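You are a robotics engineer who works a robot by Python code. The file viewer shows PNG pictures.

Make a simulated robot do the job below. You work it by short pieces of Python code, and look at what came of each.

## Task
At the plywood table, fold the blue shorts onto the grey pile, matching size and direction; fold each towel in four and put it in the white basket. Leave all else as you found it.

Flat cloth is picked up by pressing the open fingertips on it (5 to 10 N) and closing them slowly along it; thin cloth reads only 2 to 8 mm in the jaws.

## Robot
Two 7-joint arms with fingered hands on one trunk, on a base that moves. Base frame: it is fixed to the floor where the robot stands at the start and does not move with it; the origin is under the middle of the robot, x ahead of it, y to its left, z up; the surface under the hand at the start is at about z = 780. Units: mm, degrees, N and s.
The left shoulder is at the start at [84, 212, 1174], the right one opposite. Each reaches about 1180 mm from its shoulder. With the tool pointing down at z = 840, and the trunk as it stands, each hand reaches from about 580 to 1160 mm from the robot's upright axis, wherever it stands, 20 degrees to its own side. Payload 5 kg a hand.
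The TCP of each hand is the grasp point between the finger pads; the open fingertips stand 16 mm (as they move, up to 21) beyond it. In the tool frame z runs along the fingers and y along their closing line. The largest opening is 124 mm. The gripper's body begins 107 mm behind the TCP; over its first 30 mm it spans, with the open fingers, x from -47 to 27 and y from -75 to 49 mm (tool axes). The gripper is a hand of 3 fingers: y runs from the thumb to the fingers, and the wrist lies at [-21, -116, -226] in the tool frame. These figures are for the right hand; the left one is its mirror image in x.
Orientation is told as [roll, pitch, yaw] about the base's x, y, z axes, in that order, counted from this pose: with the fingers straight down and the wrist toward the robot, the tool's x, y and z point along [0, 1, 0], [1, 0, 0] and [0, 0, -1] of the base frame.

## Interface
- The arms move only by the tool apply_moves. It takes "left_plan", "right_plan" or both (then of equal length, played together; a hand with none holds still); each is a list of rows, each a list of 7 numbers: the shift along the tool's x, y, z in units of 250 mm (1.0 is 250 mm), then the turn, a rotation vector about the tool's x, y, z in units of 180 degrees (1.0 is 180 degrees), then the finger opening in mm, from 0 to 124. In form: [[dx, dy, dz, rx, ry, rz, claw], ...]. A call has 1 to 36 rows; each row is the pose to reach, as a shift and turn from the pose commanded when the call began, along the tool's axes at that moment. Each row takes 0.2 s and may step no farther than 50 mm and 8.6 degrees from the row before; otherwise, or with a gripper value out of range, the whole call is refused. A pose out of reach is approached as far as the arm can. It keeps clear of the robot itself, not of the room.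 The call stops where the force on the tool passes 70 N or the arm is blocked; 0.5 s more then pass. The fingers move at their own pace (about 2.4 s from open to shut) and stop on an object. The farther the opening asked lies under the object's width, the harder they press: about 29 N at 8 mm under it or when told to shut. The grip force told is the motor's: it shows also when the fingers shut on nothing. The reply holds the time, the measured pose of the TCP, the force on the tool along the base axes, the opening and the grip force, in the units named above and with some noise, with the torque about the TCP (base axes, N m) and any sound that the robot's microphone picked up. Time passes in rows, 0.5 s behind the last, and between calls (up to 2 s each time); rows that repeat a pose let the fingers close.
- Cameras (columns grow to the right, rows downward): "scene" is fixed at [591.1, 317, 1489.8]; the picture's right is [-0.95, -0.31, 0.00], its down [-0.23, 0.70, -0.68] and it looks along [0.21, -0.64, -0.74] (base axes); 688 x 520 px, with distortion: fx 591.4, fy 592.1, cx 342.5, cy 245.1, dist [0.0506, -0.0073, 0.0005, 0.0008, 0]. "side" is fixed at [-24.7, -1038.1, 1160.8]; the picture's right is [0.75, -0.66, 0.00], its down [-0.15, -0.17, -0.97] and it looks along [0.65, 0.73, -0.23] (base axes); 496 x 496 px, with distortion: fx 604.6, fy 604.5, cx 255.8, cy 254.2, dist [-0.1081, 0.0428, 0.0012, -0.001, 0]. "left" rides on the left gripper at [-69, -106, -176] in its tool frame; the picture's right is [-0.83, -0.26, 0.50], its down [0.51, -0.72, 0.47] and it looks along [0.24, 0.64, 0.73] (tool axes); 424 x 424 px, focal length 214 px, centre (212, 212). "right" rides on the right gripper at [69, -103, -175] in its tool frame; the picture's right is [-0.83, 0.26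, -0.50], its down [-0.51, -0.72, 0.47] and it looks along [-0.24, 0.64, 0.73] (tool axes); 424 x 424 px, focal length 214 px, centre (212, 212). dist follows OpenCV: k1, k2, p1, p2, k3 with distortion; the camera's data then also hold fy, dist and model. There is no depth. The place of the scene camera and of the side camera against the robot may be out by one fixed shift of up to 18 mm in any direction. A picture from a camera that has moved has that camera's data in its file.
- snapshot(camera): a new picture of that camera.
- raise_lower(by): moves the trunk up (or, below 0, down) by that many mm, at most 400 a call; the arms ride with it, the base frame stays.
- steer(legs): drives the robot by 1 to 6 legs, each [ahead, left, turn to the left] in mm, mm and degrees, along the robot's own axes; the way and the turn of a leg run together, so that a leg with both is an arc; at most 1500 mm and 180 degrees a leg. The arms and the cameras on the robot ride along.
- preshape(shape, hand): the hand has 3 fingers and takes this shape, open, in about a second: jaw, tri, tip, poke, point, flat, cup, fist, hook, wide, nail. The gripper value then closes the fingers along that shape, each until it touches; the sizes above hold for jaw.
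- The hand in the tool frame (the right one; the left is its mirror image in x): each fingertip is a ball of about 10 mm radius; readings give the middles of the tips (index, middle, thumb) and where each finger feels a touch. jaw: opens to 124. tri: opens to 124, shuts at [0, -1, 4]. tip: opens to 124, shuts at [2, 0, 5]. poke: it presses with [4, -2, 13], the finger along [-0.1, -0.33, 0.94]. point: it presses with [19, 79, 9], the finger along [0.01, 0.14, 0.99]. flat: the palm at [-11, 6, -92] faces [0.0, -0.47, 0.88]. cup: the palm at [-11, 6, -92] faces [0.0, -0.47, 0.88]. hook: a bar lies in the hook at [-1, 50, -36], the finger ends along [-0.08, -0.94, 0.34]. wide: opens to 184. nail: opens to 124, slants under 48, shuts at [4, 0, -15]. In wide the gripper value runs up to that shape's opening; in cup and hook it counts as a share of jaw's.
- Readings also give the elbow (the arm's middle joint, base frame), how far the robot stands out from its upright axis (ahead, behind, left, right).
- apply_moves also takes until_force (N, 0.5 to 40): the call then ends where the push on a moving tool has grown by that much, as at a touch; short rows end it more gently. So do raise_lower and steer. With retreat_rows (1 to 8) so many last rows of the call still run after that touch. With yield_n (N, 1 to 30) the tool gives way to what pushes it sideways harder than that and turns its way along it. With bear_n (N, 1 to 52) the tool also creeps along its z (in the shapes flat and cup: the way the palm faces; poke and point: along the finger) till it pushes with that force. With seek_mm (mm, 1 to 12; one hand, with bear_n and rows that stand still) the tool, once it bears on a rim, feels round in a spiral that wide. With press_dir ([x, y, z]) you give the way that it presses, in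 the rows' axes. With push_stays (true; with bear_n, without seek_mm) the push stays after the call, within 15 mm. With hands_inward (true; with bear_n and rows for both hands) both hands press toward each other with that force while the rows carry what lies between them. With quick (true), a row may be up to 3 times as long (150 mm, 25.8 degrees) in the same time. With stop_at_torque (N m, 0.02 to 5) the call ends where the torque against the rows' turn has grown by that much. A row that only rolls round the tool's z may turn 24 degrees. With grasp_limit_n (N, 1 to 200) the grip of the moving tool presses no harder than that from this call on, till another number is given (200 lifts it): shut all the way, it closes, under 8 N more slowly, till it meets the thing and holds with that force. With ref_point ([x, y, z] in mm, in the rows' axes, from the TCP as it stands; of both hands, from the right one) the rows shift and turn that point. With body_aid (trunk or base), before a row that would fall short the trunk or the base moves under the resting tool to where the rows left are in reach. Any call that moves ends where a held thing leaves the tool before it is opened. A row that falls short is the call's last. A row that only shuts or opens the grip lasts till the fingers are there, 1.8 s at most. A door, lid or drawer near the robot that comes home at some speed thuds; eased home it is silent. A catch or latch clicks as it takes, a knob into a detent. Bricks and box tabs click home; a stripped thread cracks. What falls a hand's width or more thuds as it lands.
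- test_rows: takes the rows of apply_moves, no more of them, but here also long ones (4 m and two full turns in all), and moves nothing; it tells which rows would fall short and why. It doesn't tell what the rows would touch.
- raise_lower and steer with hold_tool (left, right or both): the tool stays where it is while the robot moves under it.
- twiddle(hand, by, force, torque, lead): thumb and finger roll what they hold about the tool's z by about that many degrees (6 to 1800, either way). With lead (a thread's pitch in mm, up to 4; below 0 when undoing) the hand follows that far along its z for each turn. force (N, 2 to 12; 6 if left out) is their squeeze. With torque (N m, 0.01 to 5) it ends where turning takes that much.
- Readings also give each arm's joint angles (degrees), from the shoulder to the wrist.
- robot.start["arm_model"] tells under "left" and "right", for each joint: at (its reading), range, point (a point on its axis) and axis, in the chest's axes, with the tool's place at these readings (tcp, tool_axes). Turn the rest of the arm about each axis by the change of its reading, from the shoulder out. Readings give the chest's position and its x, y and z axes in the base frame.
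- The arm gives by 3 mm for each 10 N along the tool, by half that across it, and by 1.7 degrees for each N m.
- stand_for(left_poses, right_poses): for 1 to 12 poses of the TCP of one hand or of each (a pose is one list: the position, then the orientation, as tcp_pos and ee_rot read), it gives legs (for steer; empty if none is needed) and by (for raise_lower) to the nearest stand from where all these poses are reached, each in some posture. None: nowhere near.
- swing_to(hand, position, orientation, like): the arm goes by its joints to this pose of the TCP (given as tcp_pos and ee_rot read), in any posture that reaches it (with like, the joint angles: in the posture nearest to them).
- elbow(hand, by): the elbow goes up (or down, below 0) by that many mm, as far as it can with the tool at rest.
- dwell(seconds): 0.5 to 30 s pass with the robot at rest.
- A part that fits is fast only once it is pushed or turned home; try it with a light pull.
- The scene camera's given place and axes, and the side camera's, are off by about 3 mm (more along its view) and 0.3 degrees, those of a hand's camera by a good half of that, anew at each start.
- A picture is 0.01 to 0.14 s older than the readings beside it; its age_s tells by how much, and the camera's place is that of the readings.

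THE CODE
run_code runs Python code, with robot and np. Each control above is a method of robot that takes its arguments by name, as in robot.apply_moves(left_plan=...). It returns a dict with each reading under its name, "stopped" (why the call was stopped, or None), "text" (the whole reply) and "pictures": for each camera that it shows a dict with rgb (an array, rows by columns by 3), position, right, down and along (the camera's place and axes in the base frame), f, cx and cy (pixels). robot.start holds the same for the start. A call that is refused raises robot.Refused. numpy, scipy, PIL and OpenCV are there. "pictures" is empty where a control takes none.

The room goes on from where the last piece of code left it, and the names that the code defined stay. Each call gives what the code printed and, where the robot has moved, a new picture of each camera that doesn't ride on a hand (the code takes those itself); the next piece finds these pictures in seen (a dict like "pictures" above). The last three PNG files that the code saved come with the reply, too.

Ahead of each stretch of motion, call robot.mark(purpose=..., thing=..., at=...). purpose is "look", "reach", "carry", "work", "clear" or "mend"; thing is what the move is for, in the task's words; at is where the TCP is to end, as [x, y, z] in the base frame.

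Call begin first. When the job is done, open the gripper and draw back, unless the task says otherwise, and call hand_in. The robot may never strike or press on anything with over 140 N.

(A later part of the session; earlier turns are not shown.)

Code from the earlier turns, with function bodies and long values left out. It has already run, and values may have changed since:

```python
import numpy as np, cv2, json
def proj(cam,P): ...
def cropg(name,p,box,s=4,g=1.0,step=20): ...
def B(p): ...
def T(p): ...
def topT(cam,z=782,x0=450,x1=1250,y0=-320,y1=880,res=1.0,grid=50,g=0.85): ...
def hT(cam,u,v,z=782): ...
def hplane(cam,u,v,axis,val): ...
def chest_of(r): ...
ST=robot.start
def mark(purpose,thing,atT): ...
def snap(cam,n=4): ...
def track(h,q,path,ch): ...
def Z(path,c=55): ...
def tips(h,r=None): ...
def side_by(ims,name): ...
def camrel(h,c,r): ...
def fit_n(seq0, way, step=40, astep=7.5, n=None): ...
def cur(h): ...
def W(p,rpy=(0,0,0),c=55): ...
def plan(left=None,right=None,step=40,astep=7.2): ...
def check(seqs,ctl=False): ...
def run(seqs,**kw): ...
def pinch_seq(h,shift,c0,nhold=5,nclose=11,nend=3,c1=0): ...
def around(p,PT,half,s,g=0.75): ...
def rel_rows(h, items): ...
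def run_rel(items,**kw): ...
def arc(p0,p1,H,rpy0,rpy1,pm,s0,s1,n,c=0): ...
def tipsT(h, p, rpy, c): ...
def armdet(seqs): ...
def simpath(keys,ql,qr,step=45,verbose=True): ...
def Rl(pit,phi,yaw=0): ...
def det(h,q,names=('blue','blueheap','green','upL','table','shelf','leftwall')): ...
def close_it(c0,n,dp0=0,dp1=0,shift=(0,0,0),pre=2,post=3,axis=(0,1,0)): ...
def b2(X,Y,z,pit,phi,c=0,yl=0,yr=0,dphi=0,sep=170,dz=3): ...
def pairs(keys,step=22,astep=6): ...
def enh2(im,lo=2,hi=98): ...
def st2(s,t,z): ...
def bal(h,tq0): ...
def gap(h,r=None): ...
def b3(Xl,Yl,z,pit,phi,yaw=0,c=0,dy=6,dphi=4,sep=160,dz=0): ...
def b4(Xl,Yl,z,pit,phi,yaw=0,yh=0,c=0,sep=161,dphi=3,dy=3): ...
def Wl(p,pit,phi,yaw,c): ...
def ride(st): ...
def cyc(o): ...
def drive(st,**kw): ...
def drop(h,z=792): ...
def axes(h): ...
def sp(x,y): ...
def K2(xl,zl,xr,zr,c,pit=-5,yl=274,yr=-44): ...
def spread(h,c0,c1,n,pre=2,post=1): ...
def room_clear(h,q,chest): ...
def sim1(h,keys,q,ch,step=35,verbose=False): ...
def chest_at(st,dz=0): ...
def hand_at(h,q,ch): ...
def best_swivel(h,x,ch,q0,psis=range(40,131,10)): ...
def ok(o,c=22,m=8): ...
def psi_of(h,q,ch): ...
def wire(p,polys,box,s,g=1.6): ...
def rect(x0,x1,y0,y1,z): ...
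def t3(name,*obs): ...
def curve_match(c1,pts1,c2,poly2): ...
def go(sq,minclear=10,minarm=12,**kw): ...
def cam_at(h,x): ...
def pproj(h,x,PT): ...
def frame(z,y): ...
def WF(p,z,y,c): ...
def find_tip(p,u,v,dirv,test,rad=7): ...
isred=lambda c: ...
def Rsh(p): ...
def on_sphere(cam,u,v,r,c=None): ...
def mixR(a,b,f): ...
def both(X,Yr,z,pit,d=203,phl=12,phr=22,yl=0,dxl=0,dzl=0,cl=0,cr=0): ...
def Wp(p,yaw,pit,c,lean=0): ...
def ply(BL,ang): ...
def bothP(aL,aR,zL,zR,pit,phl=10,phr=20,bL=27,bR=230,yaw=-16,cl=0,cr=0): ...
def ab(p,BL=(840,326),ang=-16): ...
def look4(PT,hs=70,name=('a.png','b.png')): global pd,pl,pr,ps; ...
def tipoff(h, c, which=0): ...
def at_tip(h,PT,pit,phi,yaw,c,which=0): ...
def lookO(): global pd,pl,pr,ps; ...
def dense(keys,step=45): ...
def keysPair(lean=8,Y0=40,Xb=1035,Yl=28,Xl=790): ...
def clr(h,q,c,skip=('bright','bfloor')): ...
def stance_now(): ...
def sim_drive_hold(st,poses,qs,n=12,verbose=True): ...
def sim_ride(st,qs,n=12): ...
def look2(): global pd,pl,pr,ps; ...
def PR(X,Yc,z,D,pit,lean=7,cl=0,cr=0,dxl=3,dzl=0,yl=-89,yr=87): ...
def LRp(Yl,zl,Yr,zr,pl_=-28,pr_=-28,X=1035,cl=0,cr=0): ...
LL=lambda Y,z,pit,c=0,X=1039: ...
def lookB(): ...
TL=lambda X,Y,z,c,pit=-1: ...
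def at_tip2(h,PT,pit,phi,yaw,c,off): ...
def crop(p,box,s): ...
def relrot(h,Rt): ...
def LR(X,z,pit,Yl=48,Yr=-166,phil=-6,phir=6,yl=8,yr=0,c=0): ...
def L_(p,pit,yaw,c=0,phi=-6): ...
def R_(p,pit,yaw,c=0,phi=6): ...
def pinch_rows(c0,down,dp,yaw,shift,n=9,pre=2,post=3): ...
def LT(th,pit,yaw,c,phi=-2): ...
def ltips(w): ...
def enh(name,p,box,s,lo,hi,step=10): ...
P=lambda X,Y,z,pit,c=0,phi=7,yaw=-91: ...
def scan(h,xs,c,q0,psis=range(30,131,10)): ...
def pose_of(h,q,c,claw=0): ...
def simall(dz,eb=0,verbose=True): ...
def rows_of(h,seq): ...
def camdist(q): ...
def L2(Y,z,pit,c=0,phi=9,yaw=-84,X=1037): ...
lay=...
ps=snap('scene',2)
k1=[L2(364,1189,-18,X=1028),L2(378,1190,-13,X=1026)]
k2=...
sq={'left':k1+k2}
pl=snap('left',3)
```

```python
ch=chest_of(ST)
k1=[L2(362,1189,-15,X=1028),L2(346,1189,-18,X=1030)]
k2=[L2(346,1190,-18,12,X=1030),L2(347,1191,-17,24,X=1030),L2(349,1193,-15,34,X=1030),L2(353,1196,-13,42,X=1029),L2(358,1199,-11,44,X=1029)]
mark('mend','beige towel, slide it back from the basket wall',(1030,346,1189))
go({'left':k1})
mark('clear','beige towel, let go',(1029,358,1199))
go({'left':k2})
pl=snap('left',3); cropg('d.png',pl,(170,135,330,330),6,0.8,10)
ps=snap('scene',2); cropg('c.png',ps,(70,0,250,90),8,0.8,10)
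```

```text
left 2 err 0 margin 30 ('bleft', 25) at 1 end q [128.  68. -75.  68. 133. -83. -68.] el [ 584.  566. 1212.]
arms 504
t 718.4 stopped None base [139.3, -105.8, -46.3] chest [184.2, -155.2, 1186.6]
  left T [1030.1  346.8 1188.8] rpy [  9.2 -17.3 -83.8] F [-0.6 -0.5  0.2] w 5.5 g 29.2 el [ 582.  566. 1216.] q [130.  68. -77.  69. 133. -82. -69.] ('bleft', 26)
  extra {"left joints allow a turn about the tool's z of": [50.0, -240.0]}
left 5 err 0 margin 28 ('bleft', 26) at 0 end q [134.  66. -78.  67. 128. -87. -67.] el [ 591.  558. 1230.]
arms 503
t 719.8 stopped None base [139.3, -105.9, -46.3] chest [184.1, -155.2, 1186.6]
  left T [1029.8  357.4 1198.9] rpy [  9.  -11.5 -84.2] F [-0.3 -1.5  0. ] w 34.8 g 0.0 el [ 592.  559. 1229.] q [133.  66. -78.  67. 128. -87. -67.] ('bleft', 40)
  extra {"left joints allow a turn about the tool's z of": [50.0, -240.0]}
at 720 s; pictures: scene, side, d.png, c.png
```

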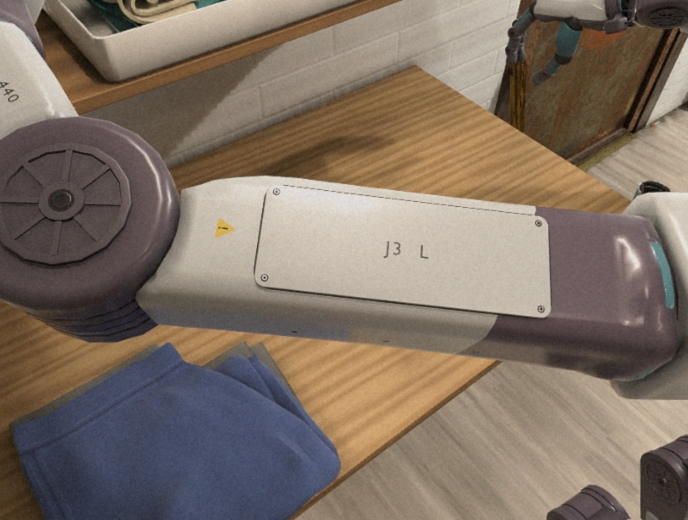

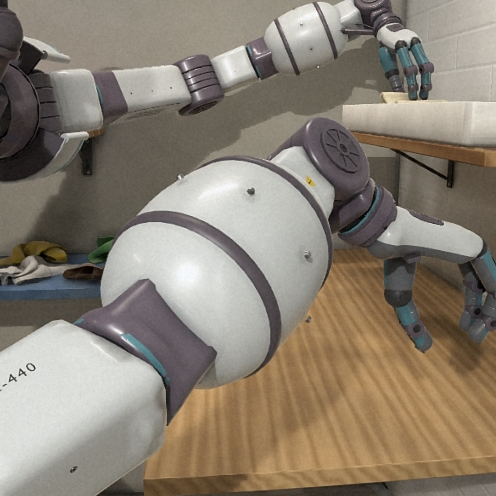

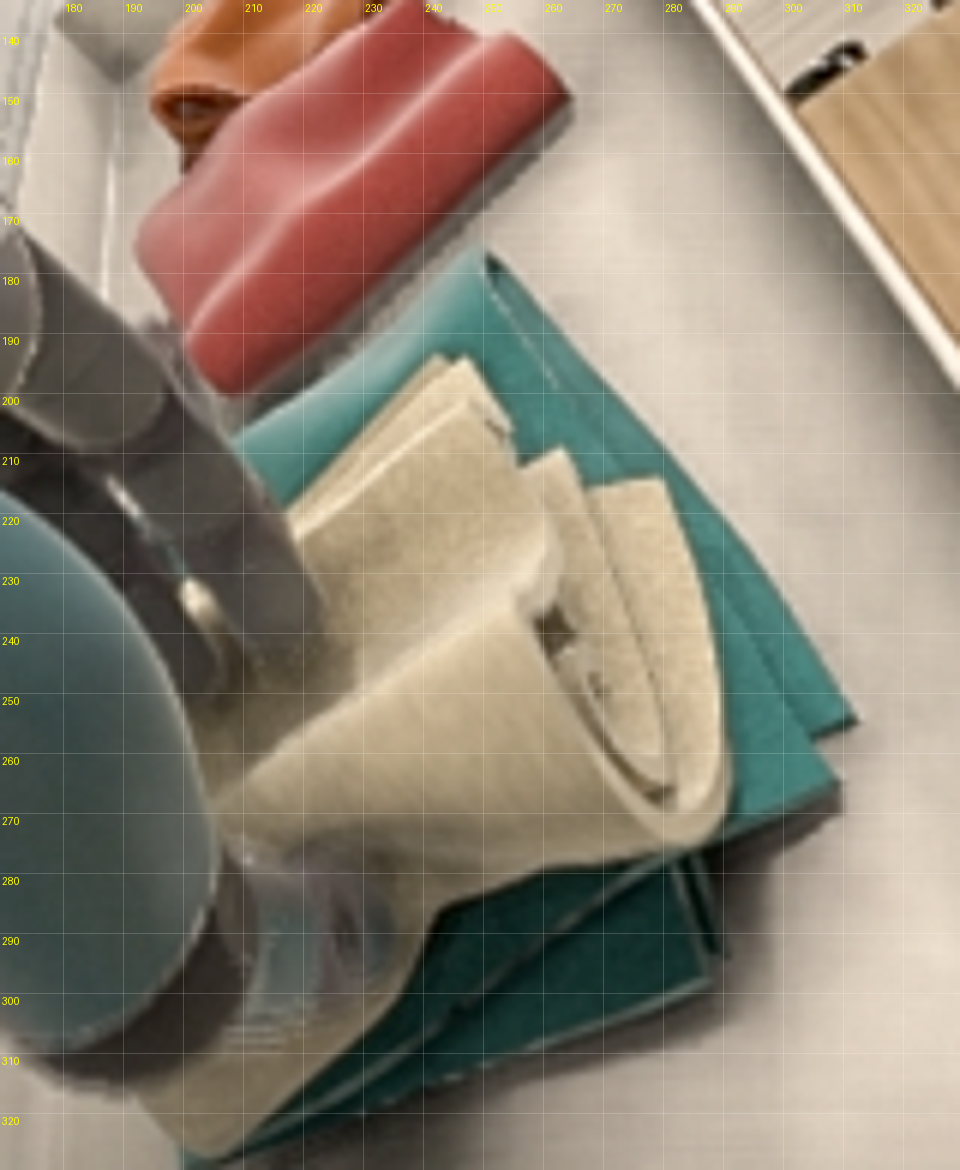

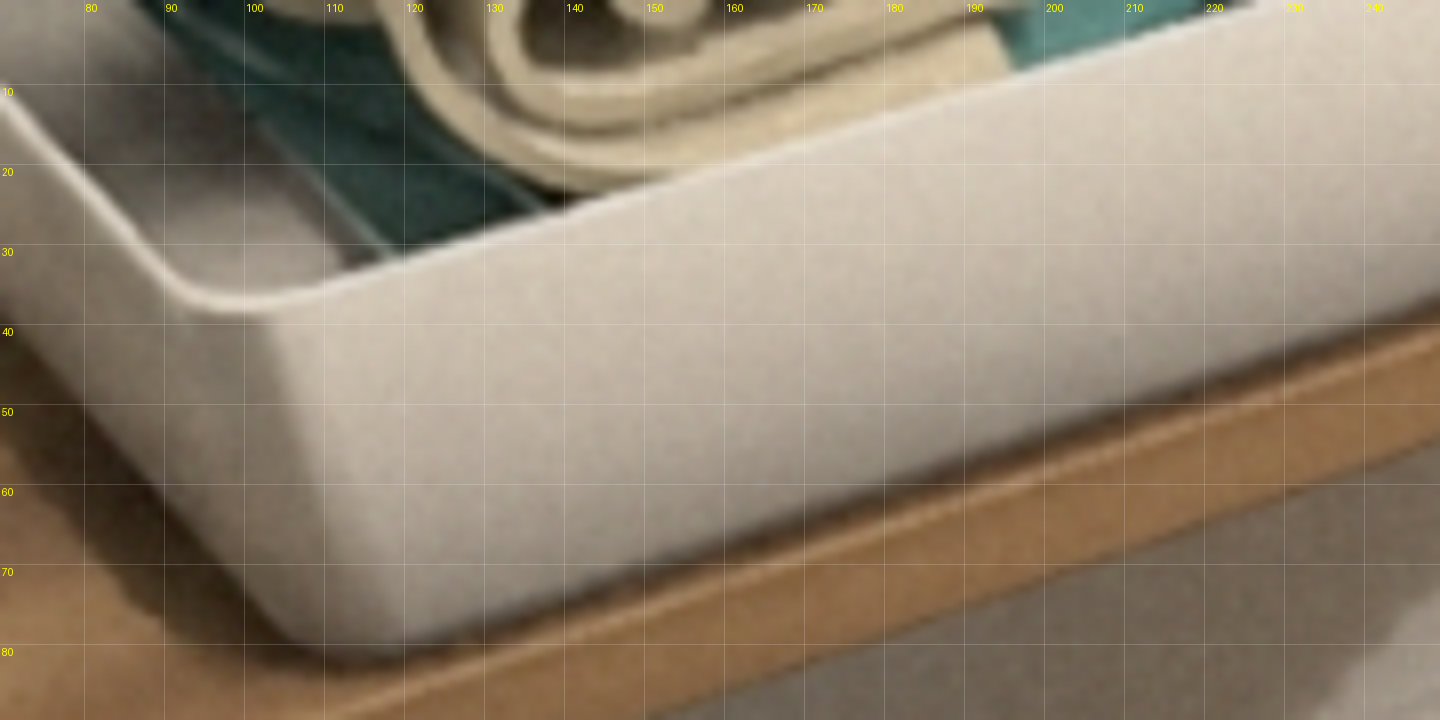

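```python
pl=snap('left',6); cropg('d.png',pl,(170,160,330,350),6,0.8,10)
pd=snap('side',4); cropg('e.png',pd,(360,50,460,115),10,1.0,10)
print(ST['text'][:900])
for nm,(u,v),z in [('top hem',(246,194),1175),('2nd',(262,209),1168),('bot hem',(279,214),1158),('teal hem',(312,254),1142),('teal hem2',(287,298),1140),('teal roll',(249,176),1165),('red',(264,151),1150)]:
    print(nm,hT(pl,u,v,z).round())
```

```text
t: 719.8
left_tcp_pos: [1048.6, -297.9, 1198.9]
left_ee_rot: [9.0, -11.5, -119.2]
left_contact_force: [-1.1, -1.0, 0.0]
left_wrist_torque: [0.13, -0.14, 0.05]
left_grip_width: 34.8
left_grasp_force: 0.0
left_shape: jaw
left_fingertips: [[-8.6, 27.3, 4.7], [14.8, 28.9, 4.8], [0.0, -29.3, 4.3]]
left_joint angles: [133.0, 66.2, -77.7, 66.9, 127.9, -86.7, -67.4]
left_elbow: [805.1, 118.1, 1228.9]
right_tcp_pos: [554.4, -707.4, 929.5]
right_ee_rot: [6.0, -15.1, -35.4]
right_contact_force: [0.1, -0.3, 0.1]
right_wrist_torque: [0.04, 0.0, 0.06]
right_grip_width: 37.4
right_grasp_force: 0.0
right_shape: jaw
right_fingertips: [[8.2, 27.8, 4.3], [-15.5, 28.4, 4.7], [-1.0, -30.0, 4.5]]
right_joint angles: [80.6, 49.5, -50.0, 126.0, 34.5, -72.7, 54.4]
right_elbow: [-18.9, -746.2, 976.1]
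left joints allow a turn about the tool's z of: [50.0, -240.0]
trunk travel left (down, up): [-369.0, 195.0]
robot
top hem [ 986.  267. 1175.]
2nd [ 974.  300. 1168.]
bot hem [ 960.  311. 1158.]
teal hem [ 949.  364. 1142.]
teal hem2 [ 988.  395. 1140.]
teal roll [ 978.  222. 1165.]
red [ 946.  165. 1150.]
at 720 s; pictures: d.png, e.png
```

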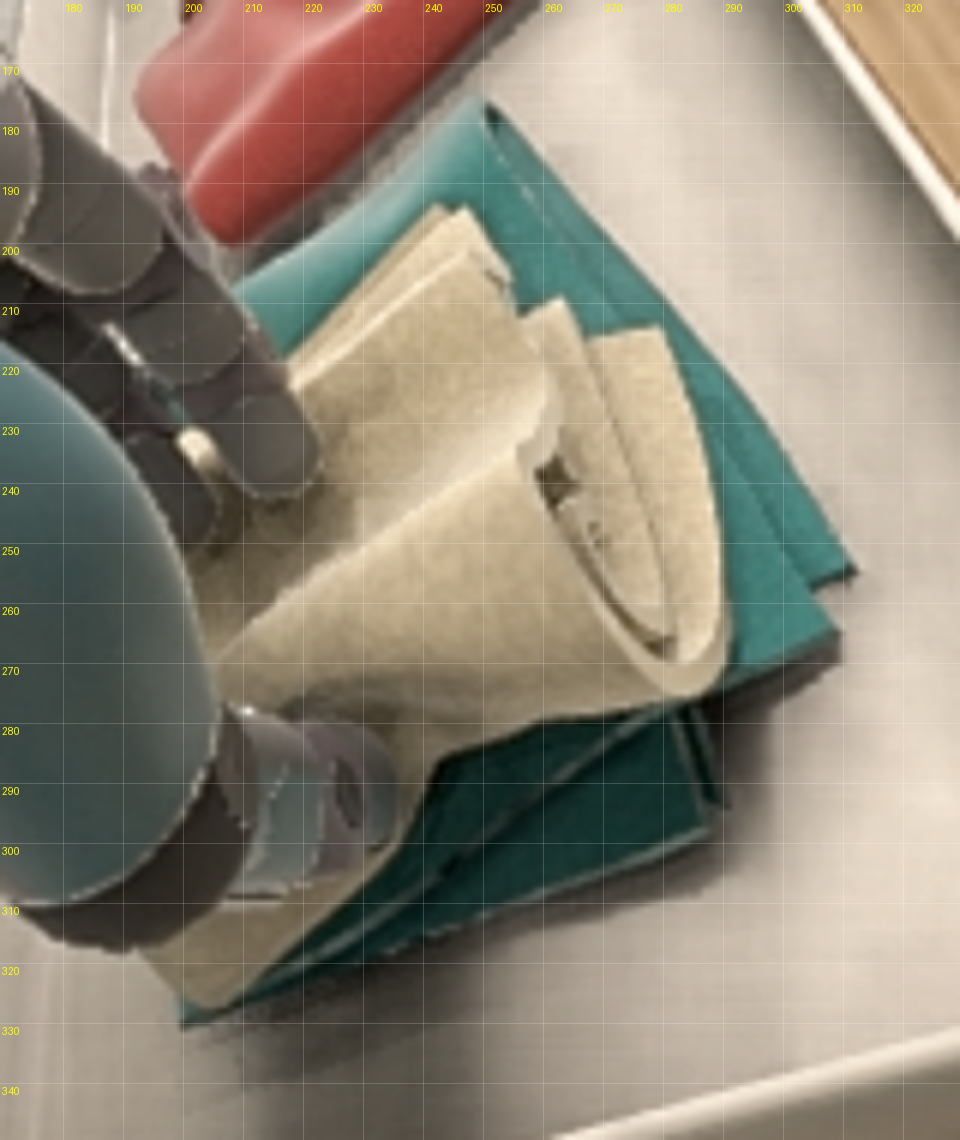

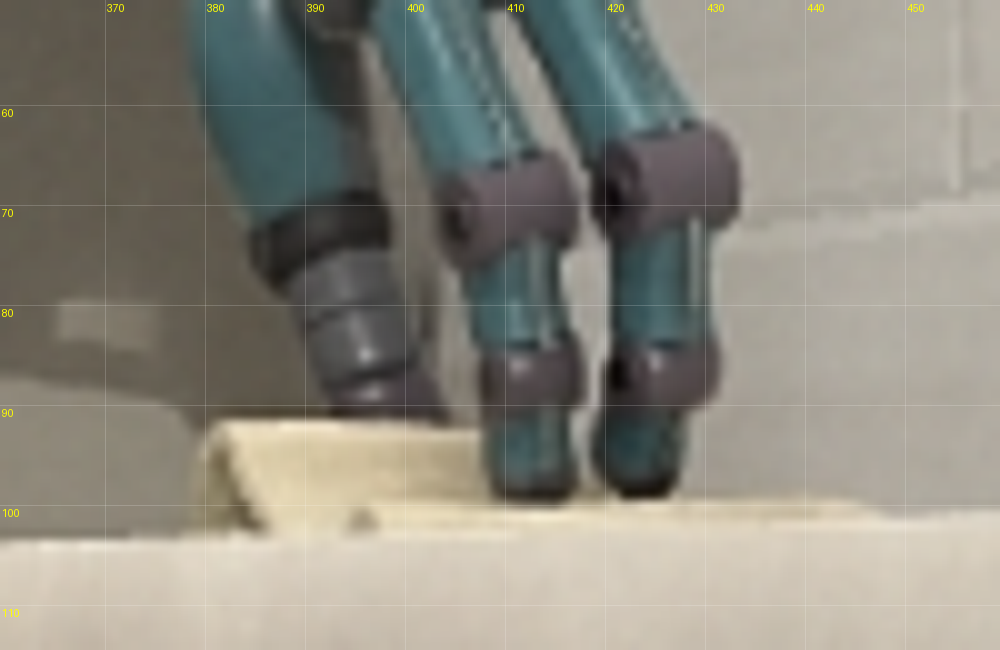

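```python
ch=chest_of(ST)
ks=[L2(369,1201,-9,44,phi=10,yaw=-82,X=1027),L2(388,1207,-7,44,phi=11,yaw=-79,X=1024),L2(406,1213,-6,44,phi=12,yaw=-76,X=1021),L2(420,1218,-6,44,phi=13,yaw=-73,X=1018),L2(420,1236,-8,44,phi=13,yaw=-68,X=1018),L2(408,1256,-11,44,phi=12,yaw=-61,X=1018)]
for k in ks: print(ltips(k))
sq={'left':ks}
Q,_=track('left',np.array(ST['left_joint angles']),ks,ch); print([camdist(x)[0] for x in Q])
mark('clear','beige towel, brush the fold over and draw off',(1018,408,1256))
go(sq)
pl=snap('left',4); crop(pl,(0,0,424,424),2).save('d.png')
ps=snap('scene',2); cropg('c.png',ps,(70,0,250,90),8,0.8,10)
pd=snap('side',4); cropg('e.png',pd,(360,50,460,115),10,1.0,10)
```

```text
[array([1024.,  336., 1200.]), array([1048.,  340., 1204.]), array([1023.,  400., 1194.])]
[array([1023.,  355., 1205.]), array([1046.,  360., 1210.]), array([1018.,  419., 1201.])]
[array([1022.,  373., 1210.]), array([1045.,  379., 1215.]), array([1014.,  437., 1207.])]
[array([1021.,  387., 1215.]), array([1043.,  394., 1221.]), array([1009.,  450., 1212.])]
[array([1023.,  387., 1234.]), array([1045.,  397., 1240.]), array([1007.,  449., 1229.])]
[array([1027.,  376., 1256.]), array([1048.,  388., 1261.]), array([1003.,  435., 1247.])]
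[49, 50, 52, 56, 62, 73]
left 6 err 0 margin 29 ('upL', 40) at 5 end q [140.  73. -78.  77. 114. -77. -45.] el [ 538.  593. 1237.]
arms 504
t 721.7 stopped None base [139.3, -105.9, -46.3] chest [184.3, -155.0, 1187.0]
  left T [1018.   408.1 1256. ] rpy [ 11.7 -10.8 -60.9] F [ 0.1 -0.7  0.5] w 42.9 g 0.0 el [ 540.  593. 1237.] q [140.  73. -78.  76. 114. -78. -45.] ('upL', 41)
  extra {"left joints allow a turn about the tool's z of": [90.0, -180.0]}
at 722 s; pictures: scene, side, d.png, c.png, e.png
```

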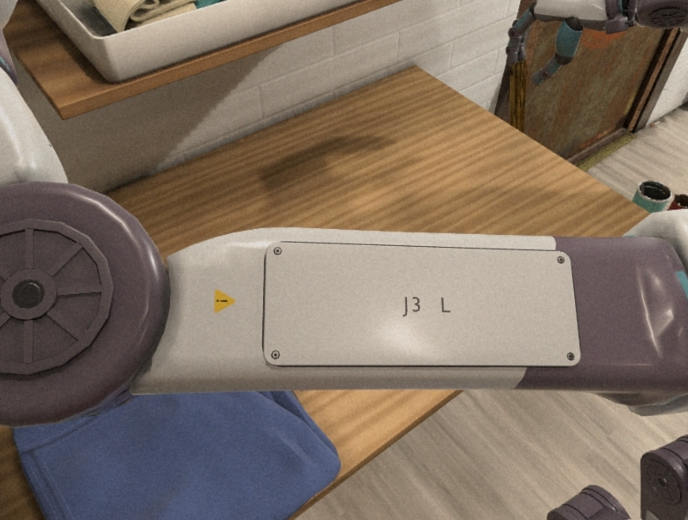

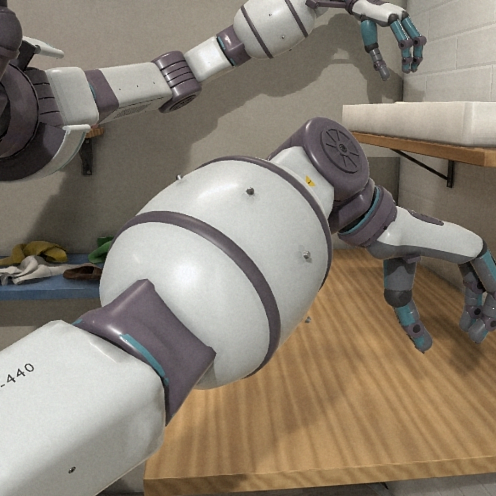

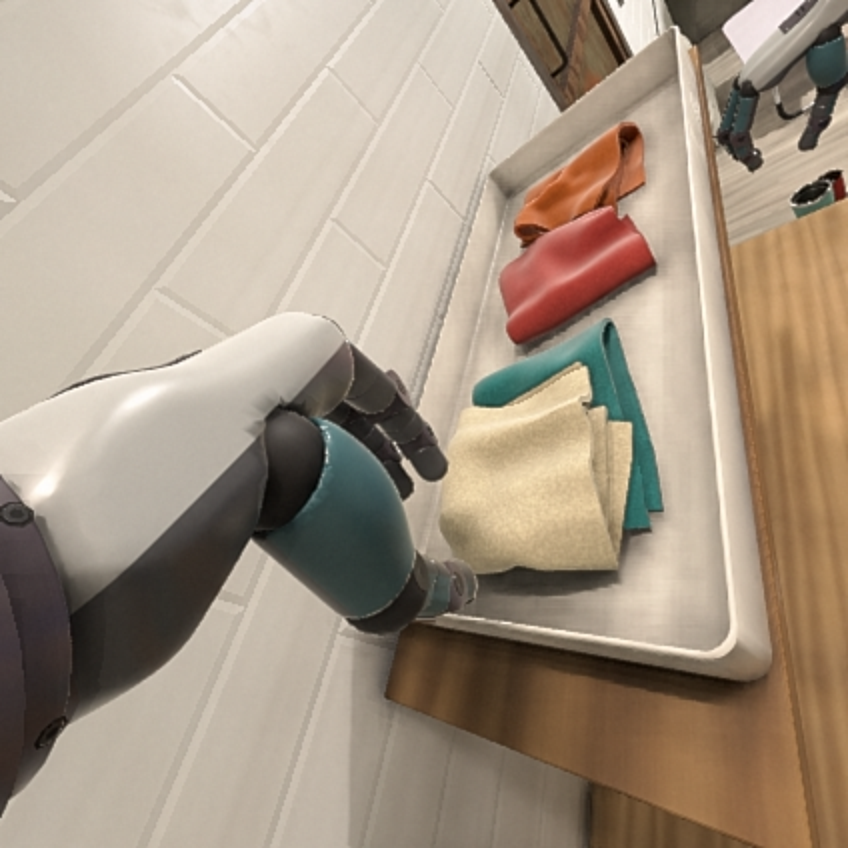

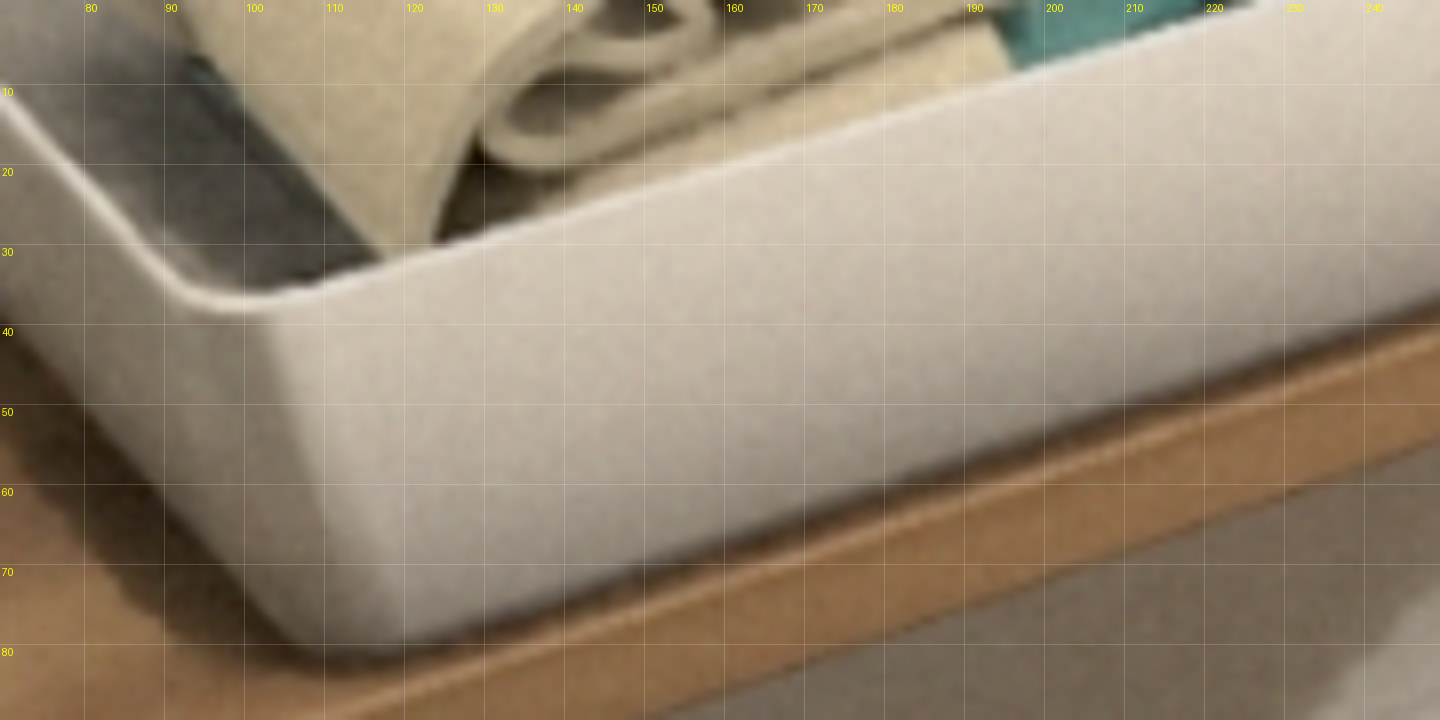

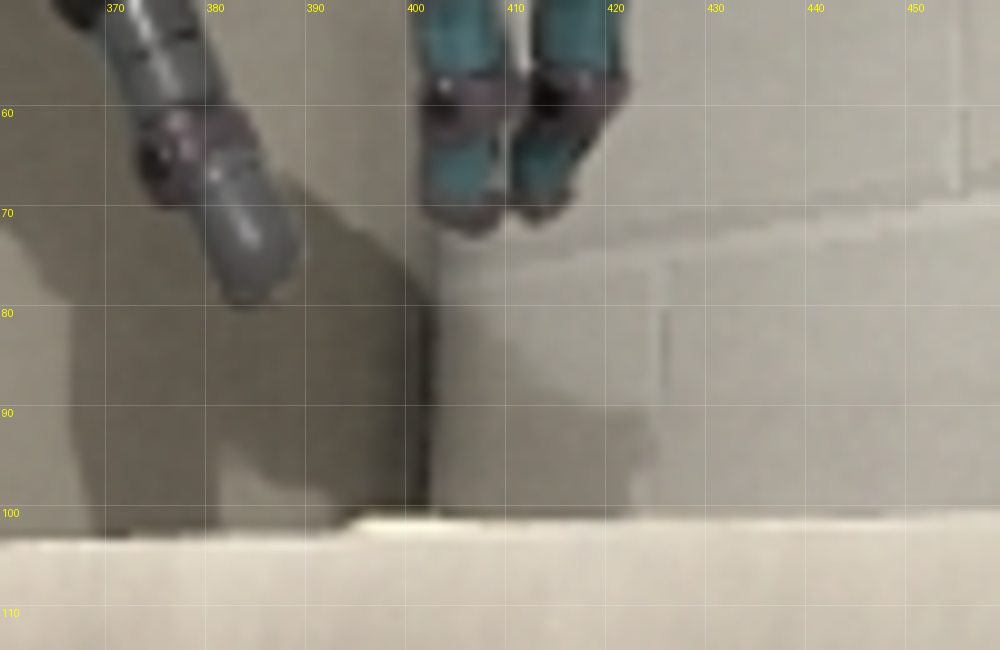

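```python
pl=snap('left',10)
cropg('c.png',pl,(205,145,345,305),7,1.0,10)
cropg('e.png',pl,(235,45,345,185),8,1.0,10)
topT(pl,1165,900,1190,-160,470,1/2.4,20).save('d.png')
```

```text
at 722 s; pictures: c.png, e.png, d.png
```

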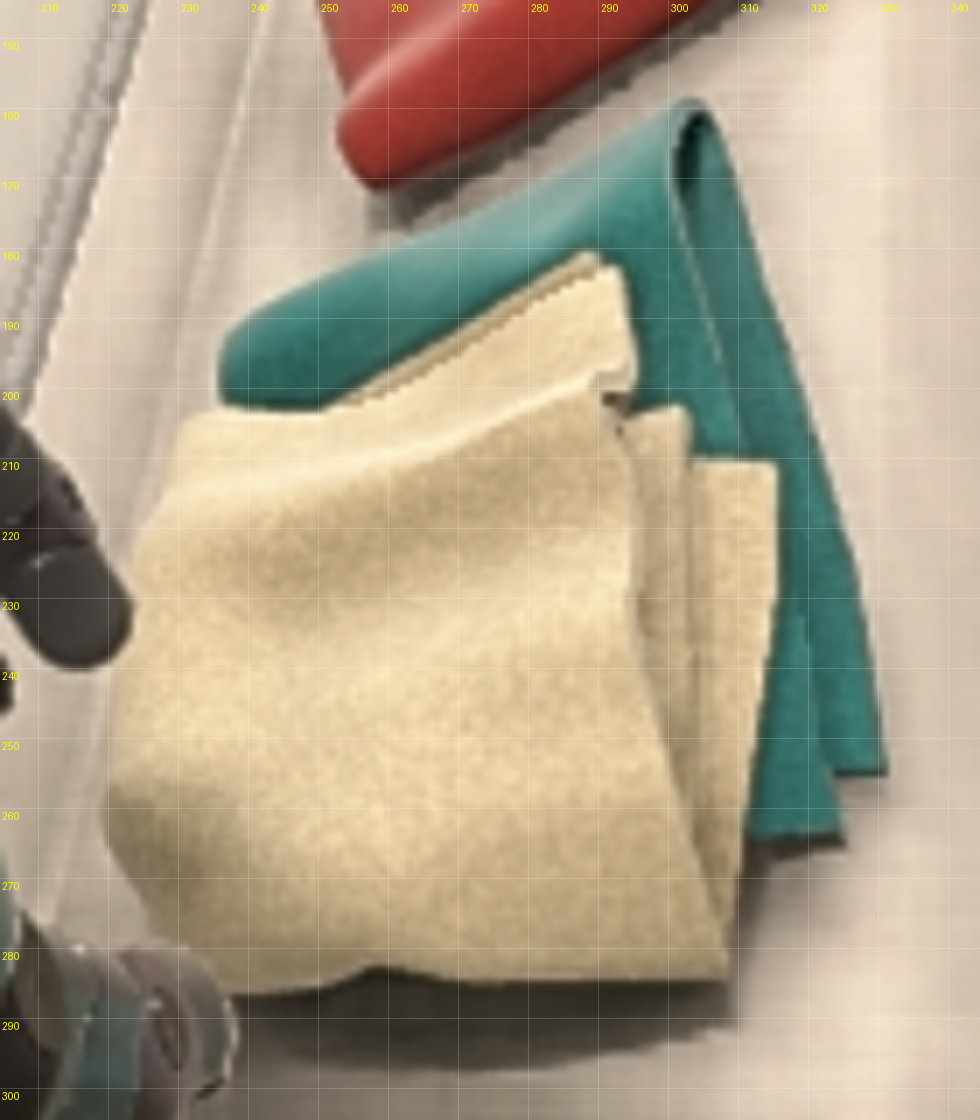

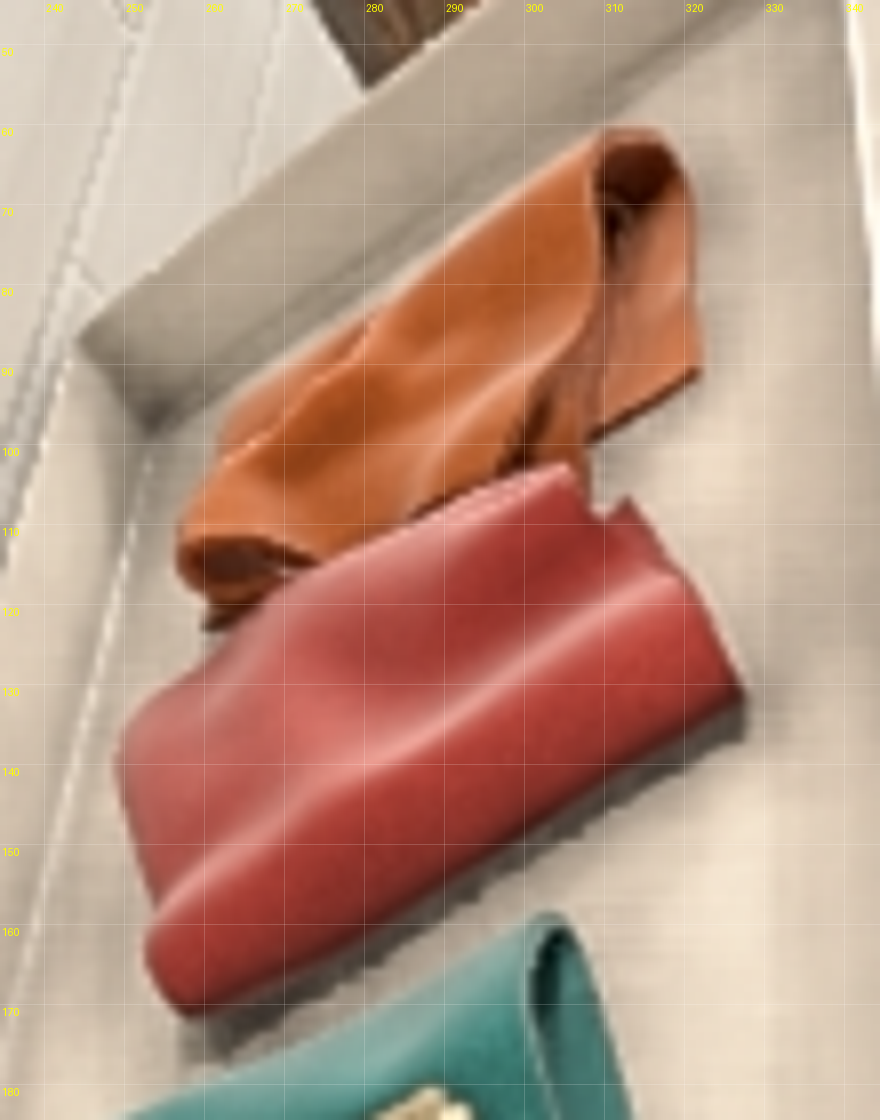

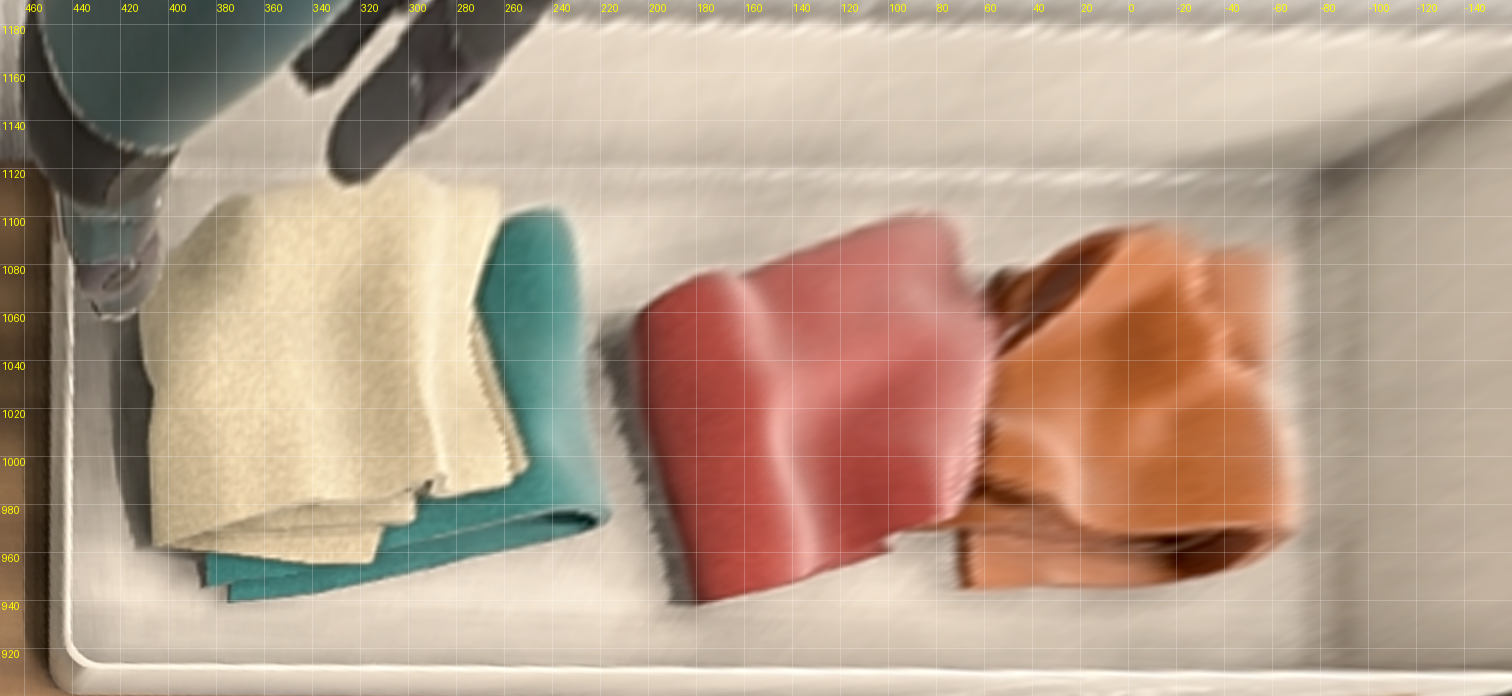

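```python
ps=snap('scene',6)
def match(camA,pts,camB,curve,zr=(1140,1215),off=np.zeros(3)):
    curve=np.array(curve,float); out=[]
    for u,v in pts:
        best=None
        for z in np.arange(*zr,0.5):
            P=hT(camA,u,v,z)+off; qq=np.array(proj(camB,B(P)))
            d=min(np.linalg.norm(qq-(a+(b-a)*s)) for a,b in zip(curve[:-1],curve[1:]) for s in np.linspace(0,1,15))
            if best is None or d<best[0]: best=(round(d,1),P.round())
        out.append(best)
    return out
# offset scene->left frame from the basket's near-left rim corner
print('rim corner',hT(ps,97,37,1186).round(),hT(pl,361,327,1186).round())
off=hT(pl,361,327,1186)-hT(ps,97,37,1186)
edge=[(308,284),(305,270),(300,255),(296,240),(295,228),(294,212),(291,203)]
print(match(ps,[(122,30),(125,20),(130,10),(139,1)],pl,edge,off=off))
print('bottom corner',[ (hT(ps,194,4,z)+off).round() for z in (1155,)],hT(pl,315,211,1155).round())
print('top hem corner',[hT(pl,293,183,z).round() for z in (1165,1172,1180)])
print('fold',[hT(pl,u,v,1160).round() for u,v in [(308,284),(260,283),(238,286)]])
```

```text
rim corner [ 923.  440. 1186.] [ 912.  444. 1186.]
[(np.float64(0.5), array([ 968.,  401., 1157.])), (np.float64(0.2), array([ 964.,  395., 1169.])), (np.float64(0.6), array([ 964.,  387., 1178.])), (np.float64(0.2), array([ 965.,  373., 1184.]))]
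bottom corner [array([ 981.,  301., 1155.])] [ 961.  309. 1155.]
top hem corner [array([ 988.,  258., 1165.]), array([ 984.,  265., 1172.]), array([ 980.,  273., 1180.])]
fold [array([ 966.,  405., 1160.]), array([1028.,  405., 1160.]), array([1064.,  410., 1160.])]
at 722 s; pictures: none, as the robot has not moved
```

```python
ch=chest_of(ST); q=np.array(ST['left_joint angles'])
def LI(ix,pit,phi,yaw,c):
    p,R,_=Wl((0,0,0),pit,phi,yaw,c)
    return (B(np.array(ix,float))-R@np.array([-8.5,10+0.5*c,4.5]),R,c)
for phi,yaw in [(12,-62),(12,-70),(16,-70),(16,-78)]:
    ks=[LI((1012,355,1225),-4,phi,yaw,15),LI((1005,348,1196),-1,phi,yaw,3),LI((1004,352,1186),-1,phi,yaw,3),LI((1000,392,1185),-1,phi,yaw,3),LI((1000,394,1215),-3,phi,yaw,3)]
    sq=plan(left=ks,step=15,astep=6)
    Q,_=track('left',q,sq['left'],ch)
    print(phi,yaw,min(camdist(x)[0] for x in Q),min((room_clear('left',x,ch)[::-1] for x in Q)),ltips(ks[3]))
```

```text
12 -62 71 (34, 'upL') [array([1000.,  392., 1185.]), array([1021.,  403., 1190.]), array([ 996.,  416., 1188.])]
12 -70 60 (42, 'bleft') [array([1000.,  392., 1185.]), array([1022.,  400., 1190.]), array([1000.,  416., 1188.])]
16 -70 63 (34, 'upL') [array([1000.,  392., 1185.]), array([1022.,  400., 1192.]), array([ 999.,  416., 1189.])]
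16 -78 53 (41, 'bleft') [array([1000.,  392., 1185.]), array([1023.,  397., 1192.]), array([1003.,  416., 1189.])]
at 722 s; pictures: none, as the robot has not moved
```

```python
phi,yaw=14,-70
mark('work','beige towel, even out its fold',(1000,398,1190))
sq1=plan(left=[LI((1012,355,1228),-5,phi,yaw,18),LI((1006,343,1200),-1,phi,yaw,3)],step=16,astep=6)
st=[LI((1005,343,1192),-1,phi,yaw,3),LI((1005,345,1186),-1,phi,yaw,3)]+[LI((1005-6*s,345+42*s,1185.5),-1,phi,yaw,3) for s in np.linspace(0.2,1,5)]
go({'left':sq1['left']+st})
print([T(t).round() for t in tips('left')])
pl=snap('left',4); crop(pl,(0,0,424,424),2).save('d.png')
ps=snap('scene',2); cropg('c.png',ps,(70,0,250,90),8,0.8,10)
```

```text
left 14 err 0 margin 31 ('upL', 38) at 13 end q [137.  74. -80.  81. 112. -81. -53.] el [ 538.  595. 1227.]
arms 508
t 725.0 stopped stopped in row 14 (left hand): the held thing left the tool; the commanded pose is now the measured one base [139.3, -105.9, -46.3] chest [184.0, -155.5, 1186.4]
  left T [1002.4  395.6 1191.5] rpy [ 14.2  -1.2 -70.2] F [-0.4 -0.6  0.6] w 4.1 g 0.0 el [ 539.  595. 1226.] q [137.  74. -80.  81. 112. -80. -53.] ('upL', 39)
  extra {"left joints allow a turn about the tool's z of": [120.0, -220.0], 'stopped in row 14 (left hand)': 'the held thing left the tool; the commanded pose is now the measured one'}
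[array([1000.,  384., 1184.]), array([1021.,  390., 1191.]), array([ 999.,  407., 1188.])]
at 725 s; pictures: scene, side, d.png, c.png
```

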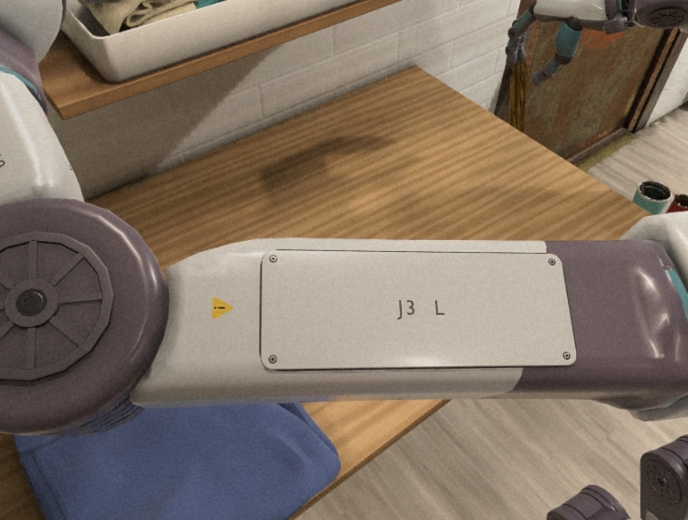

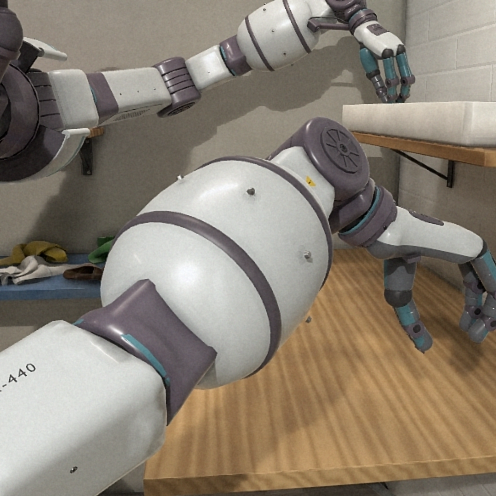

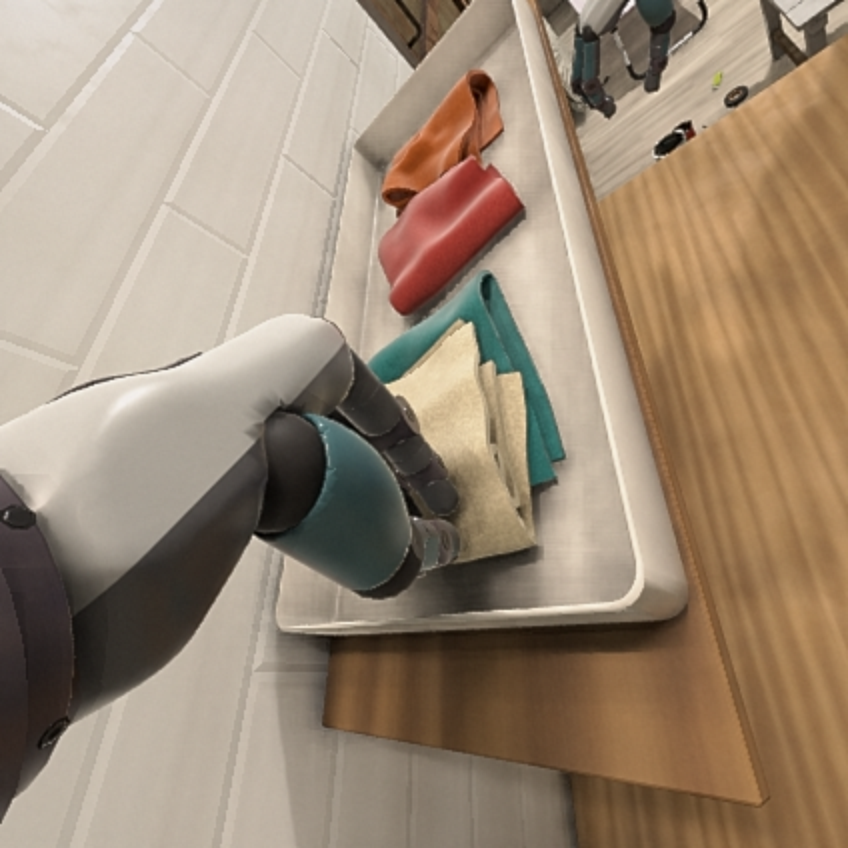

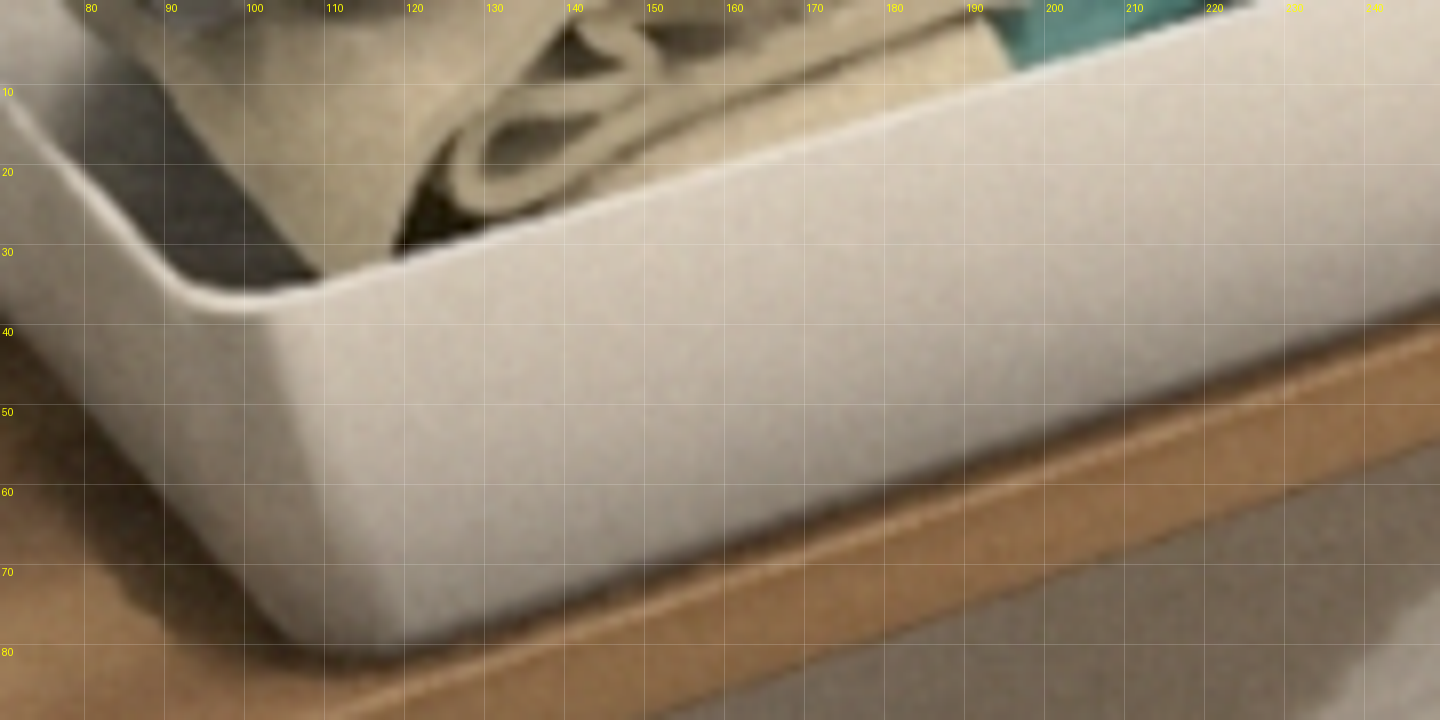

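```python
pl=snap('left',8)
cropg('c.png',pl,(175,125,300,295),7,1.0,10)
topT(pl,1163,920,1130,200,460,1/4,20).save('d.png')
```

```text
at 725 s; pictures: c.png, d.png
```

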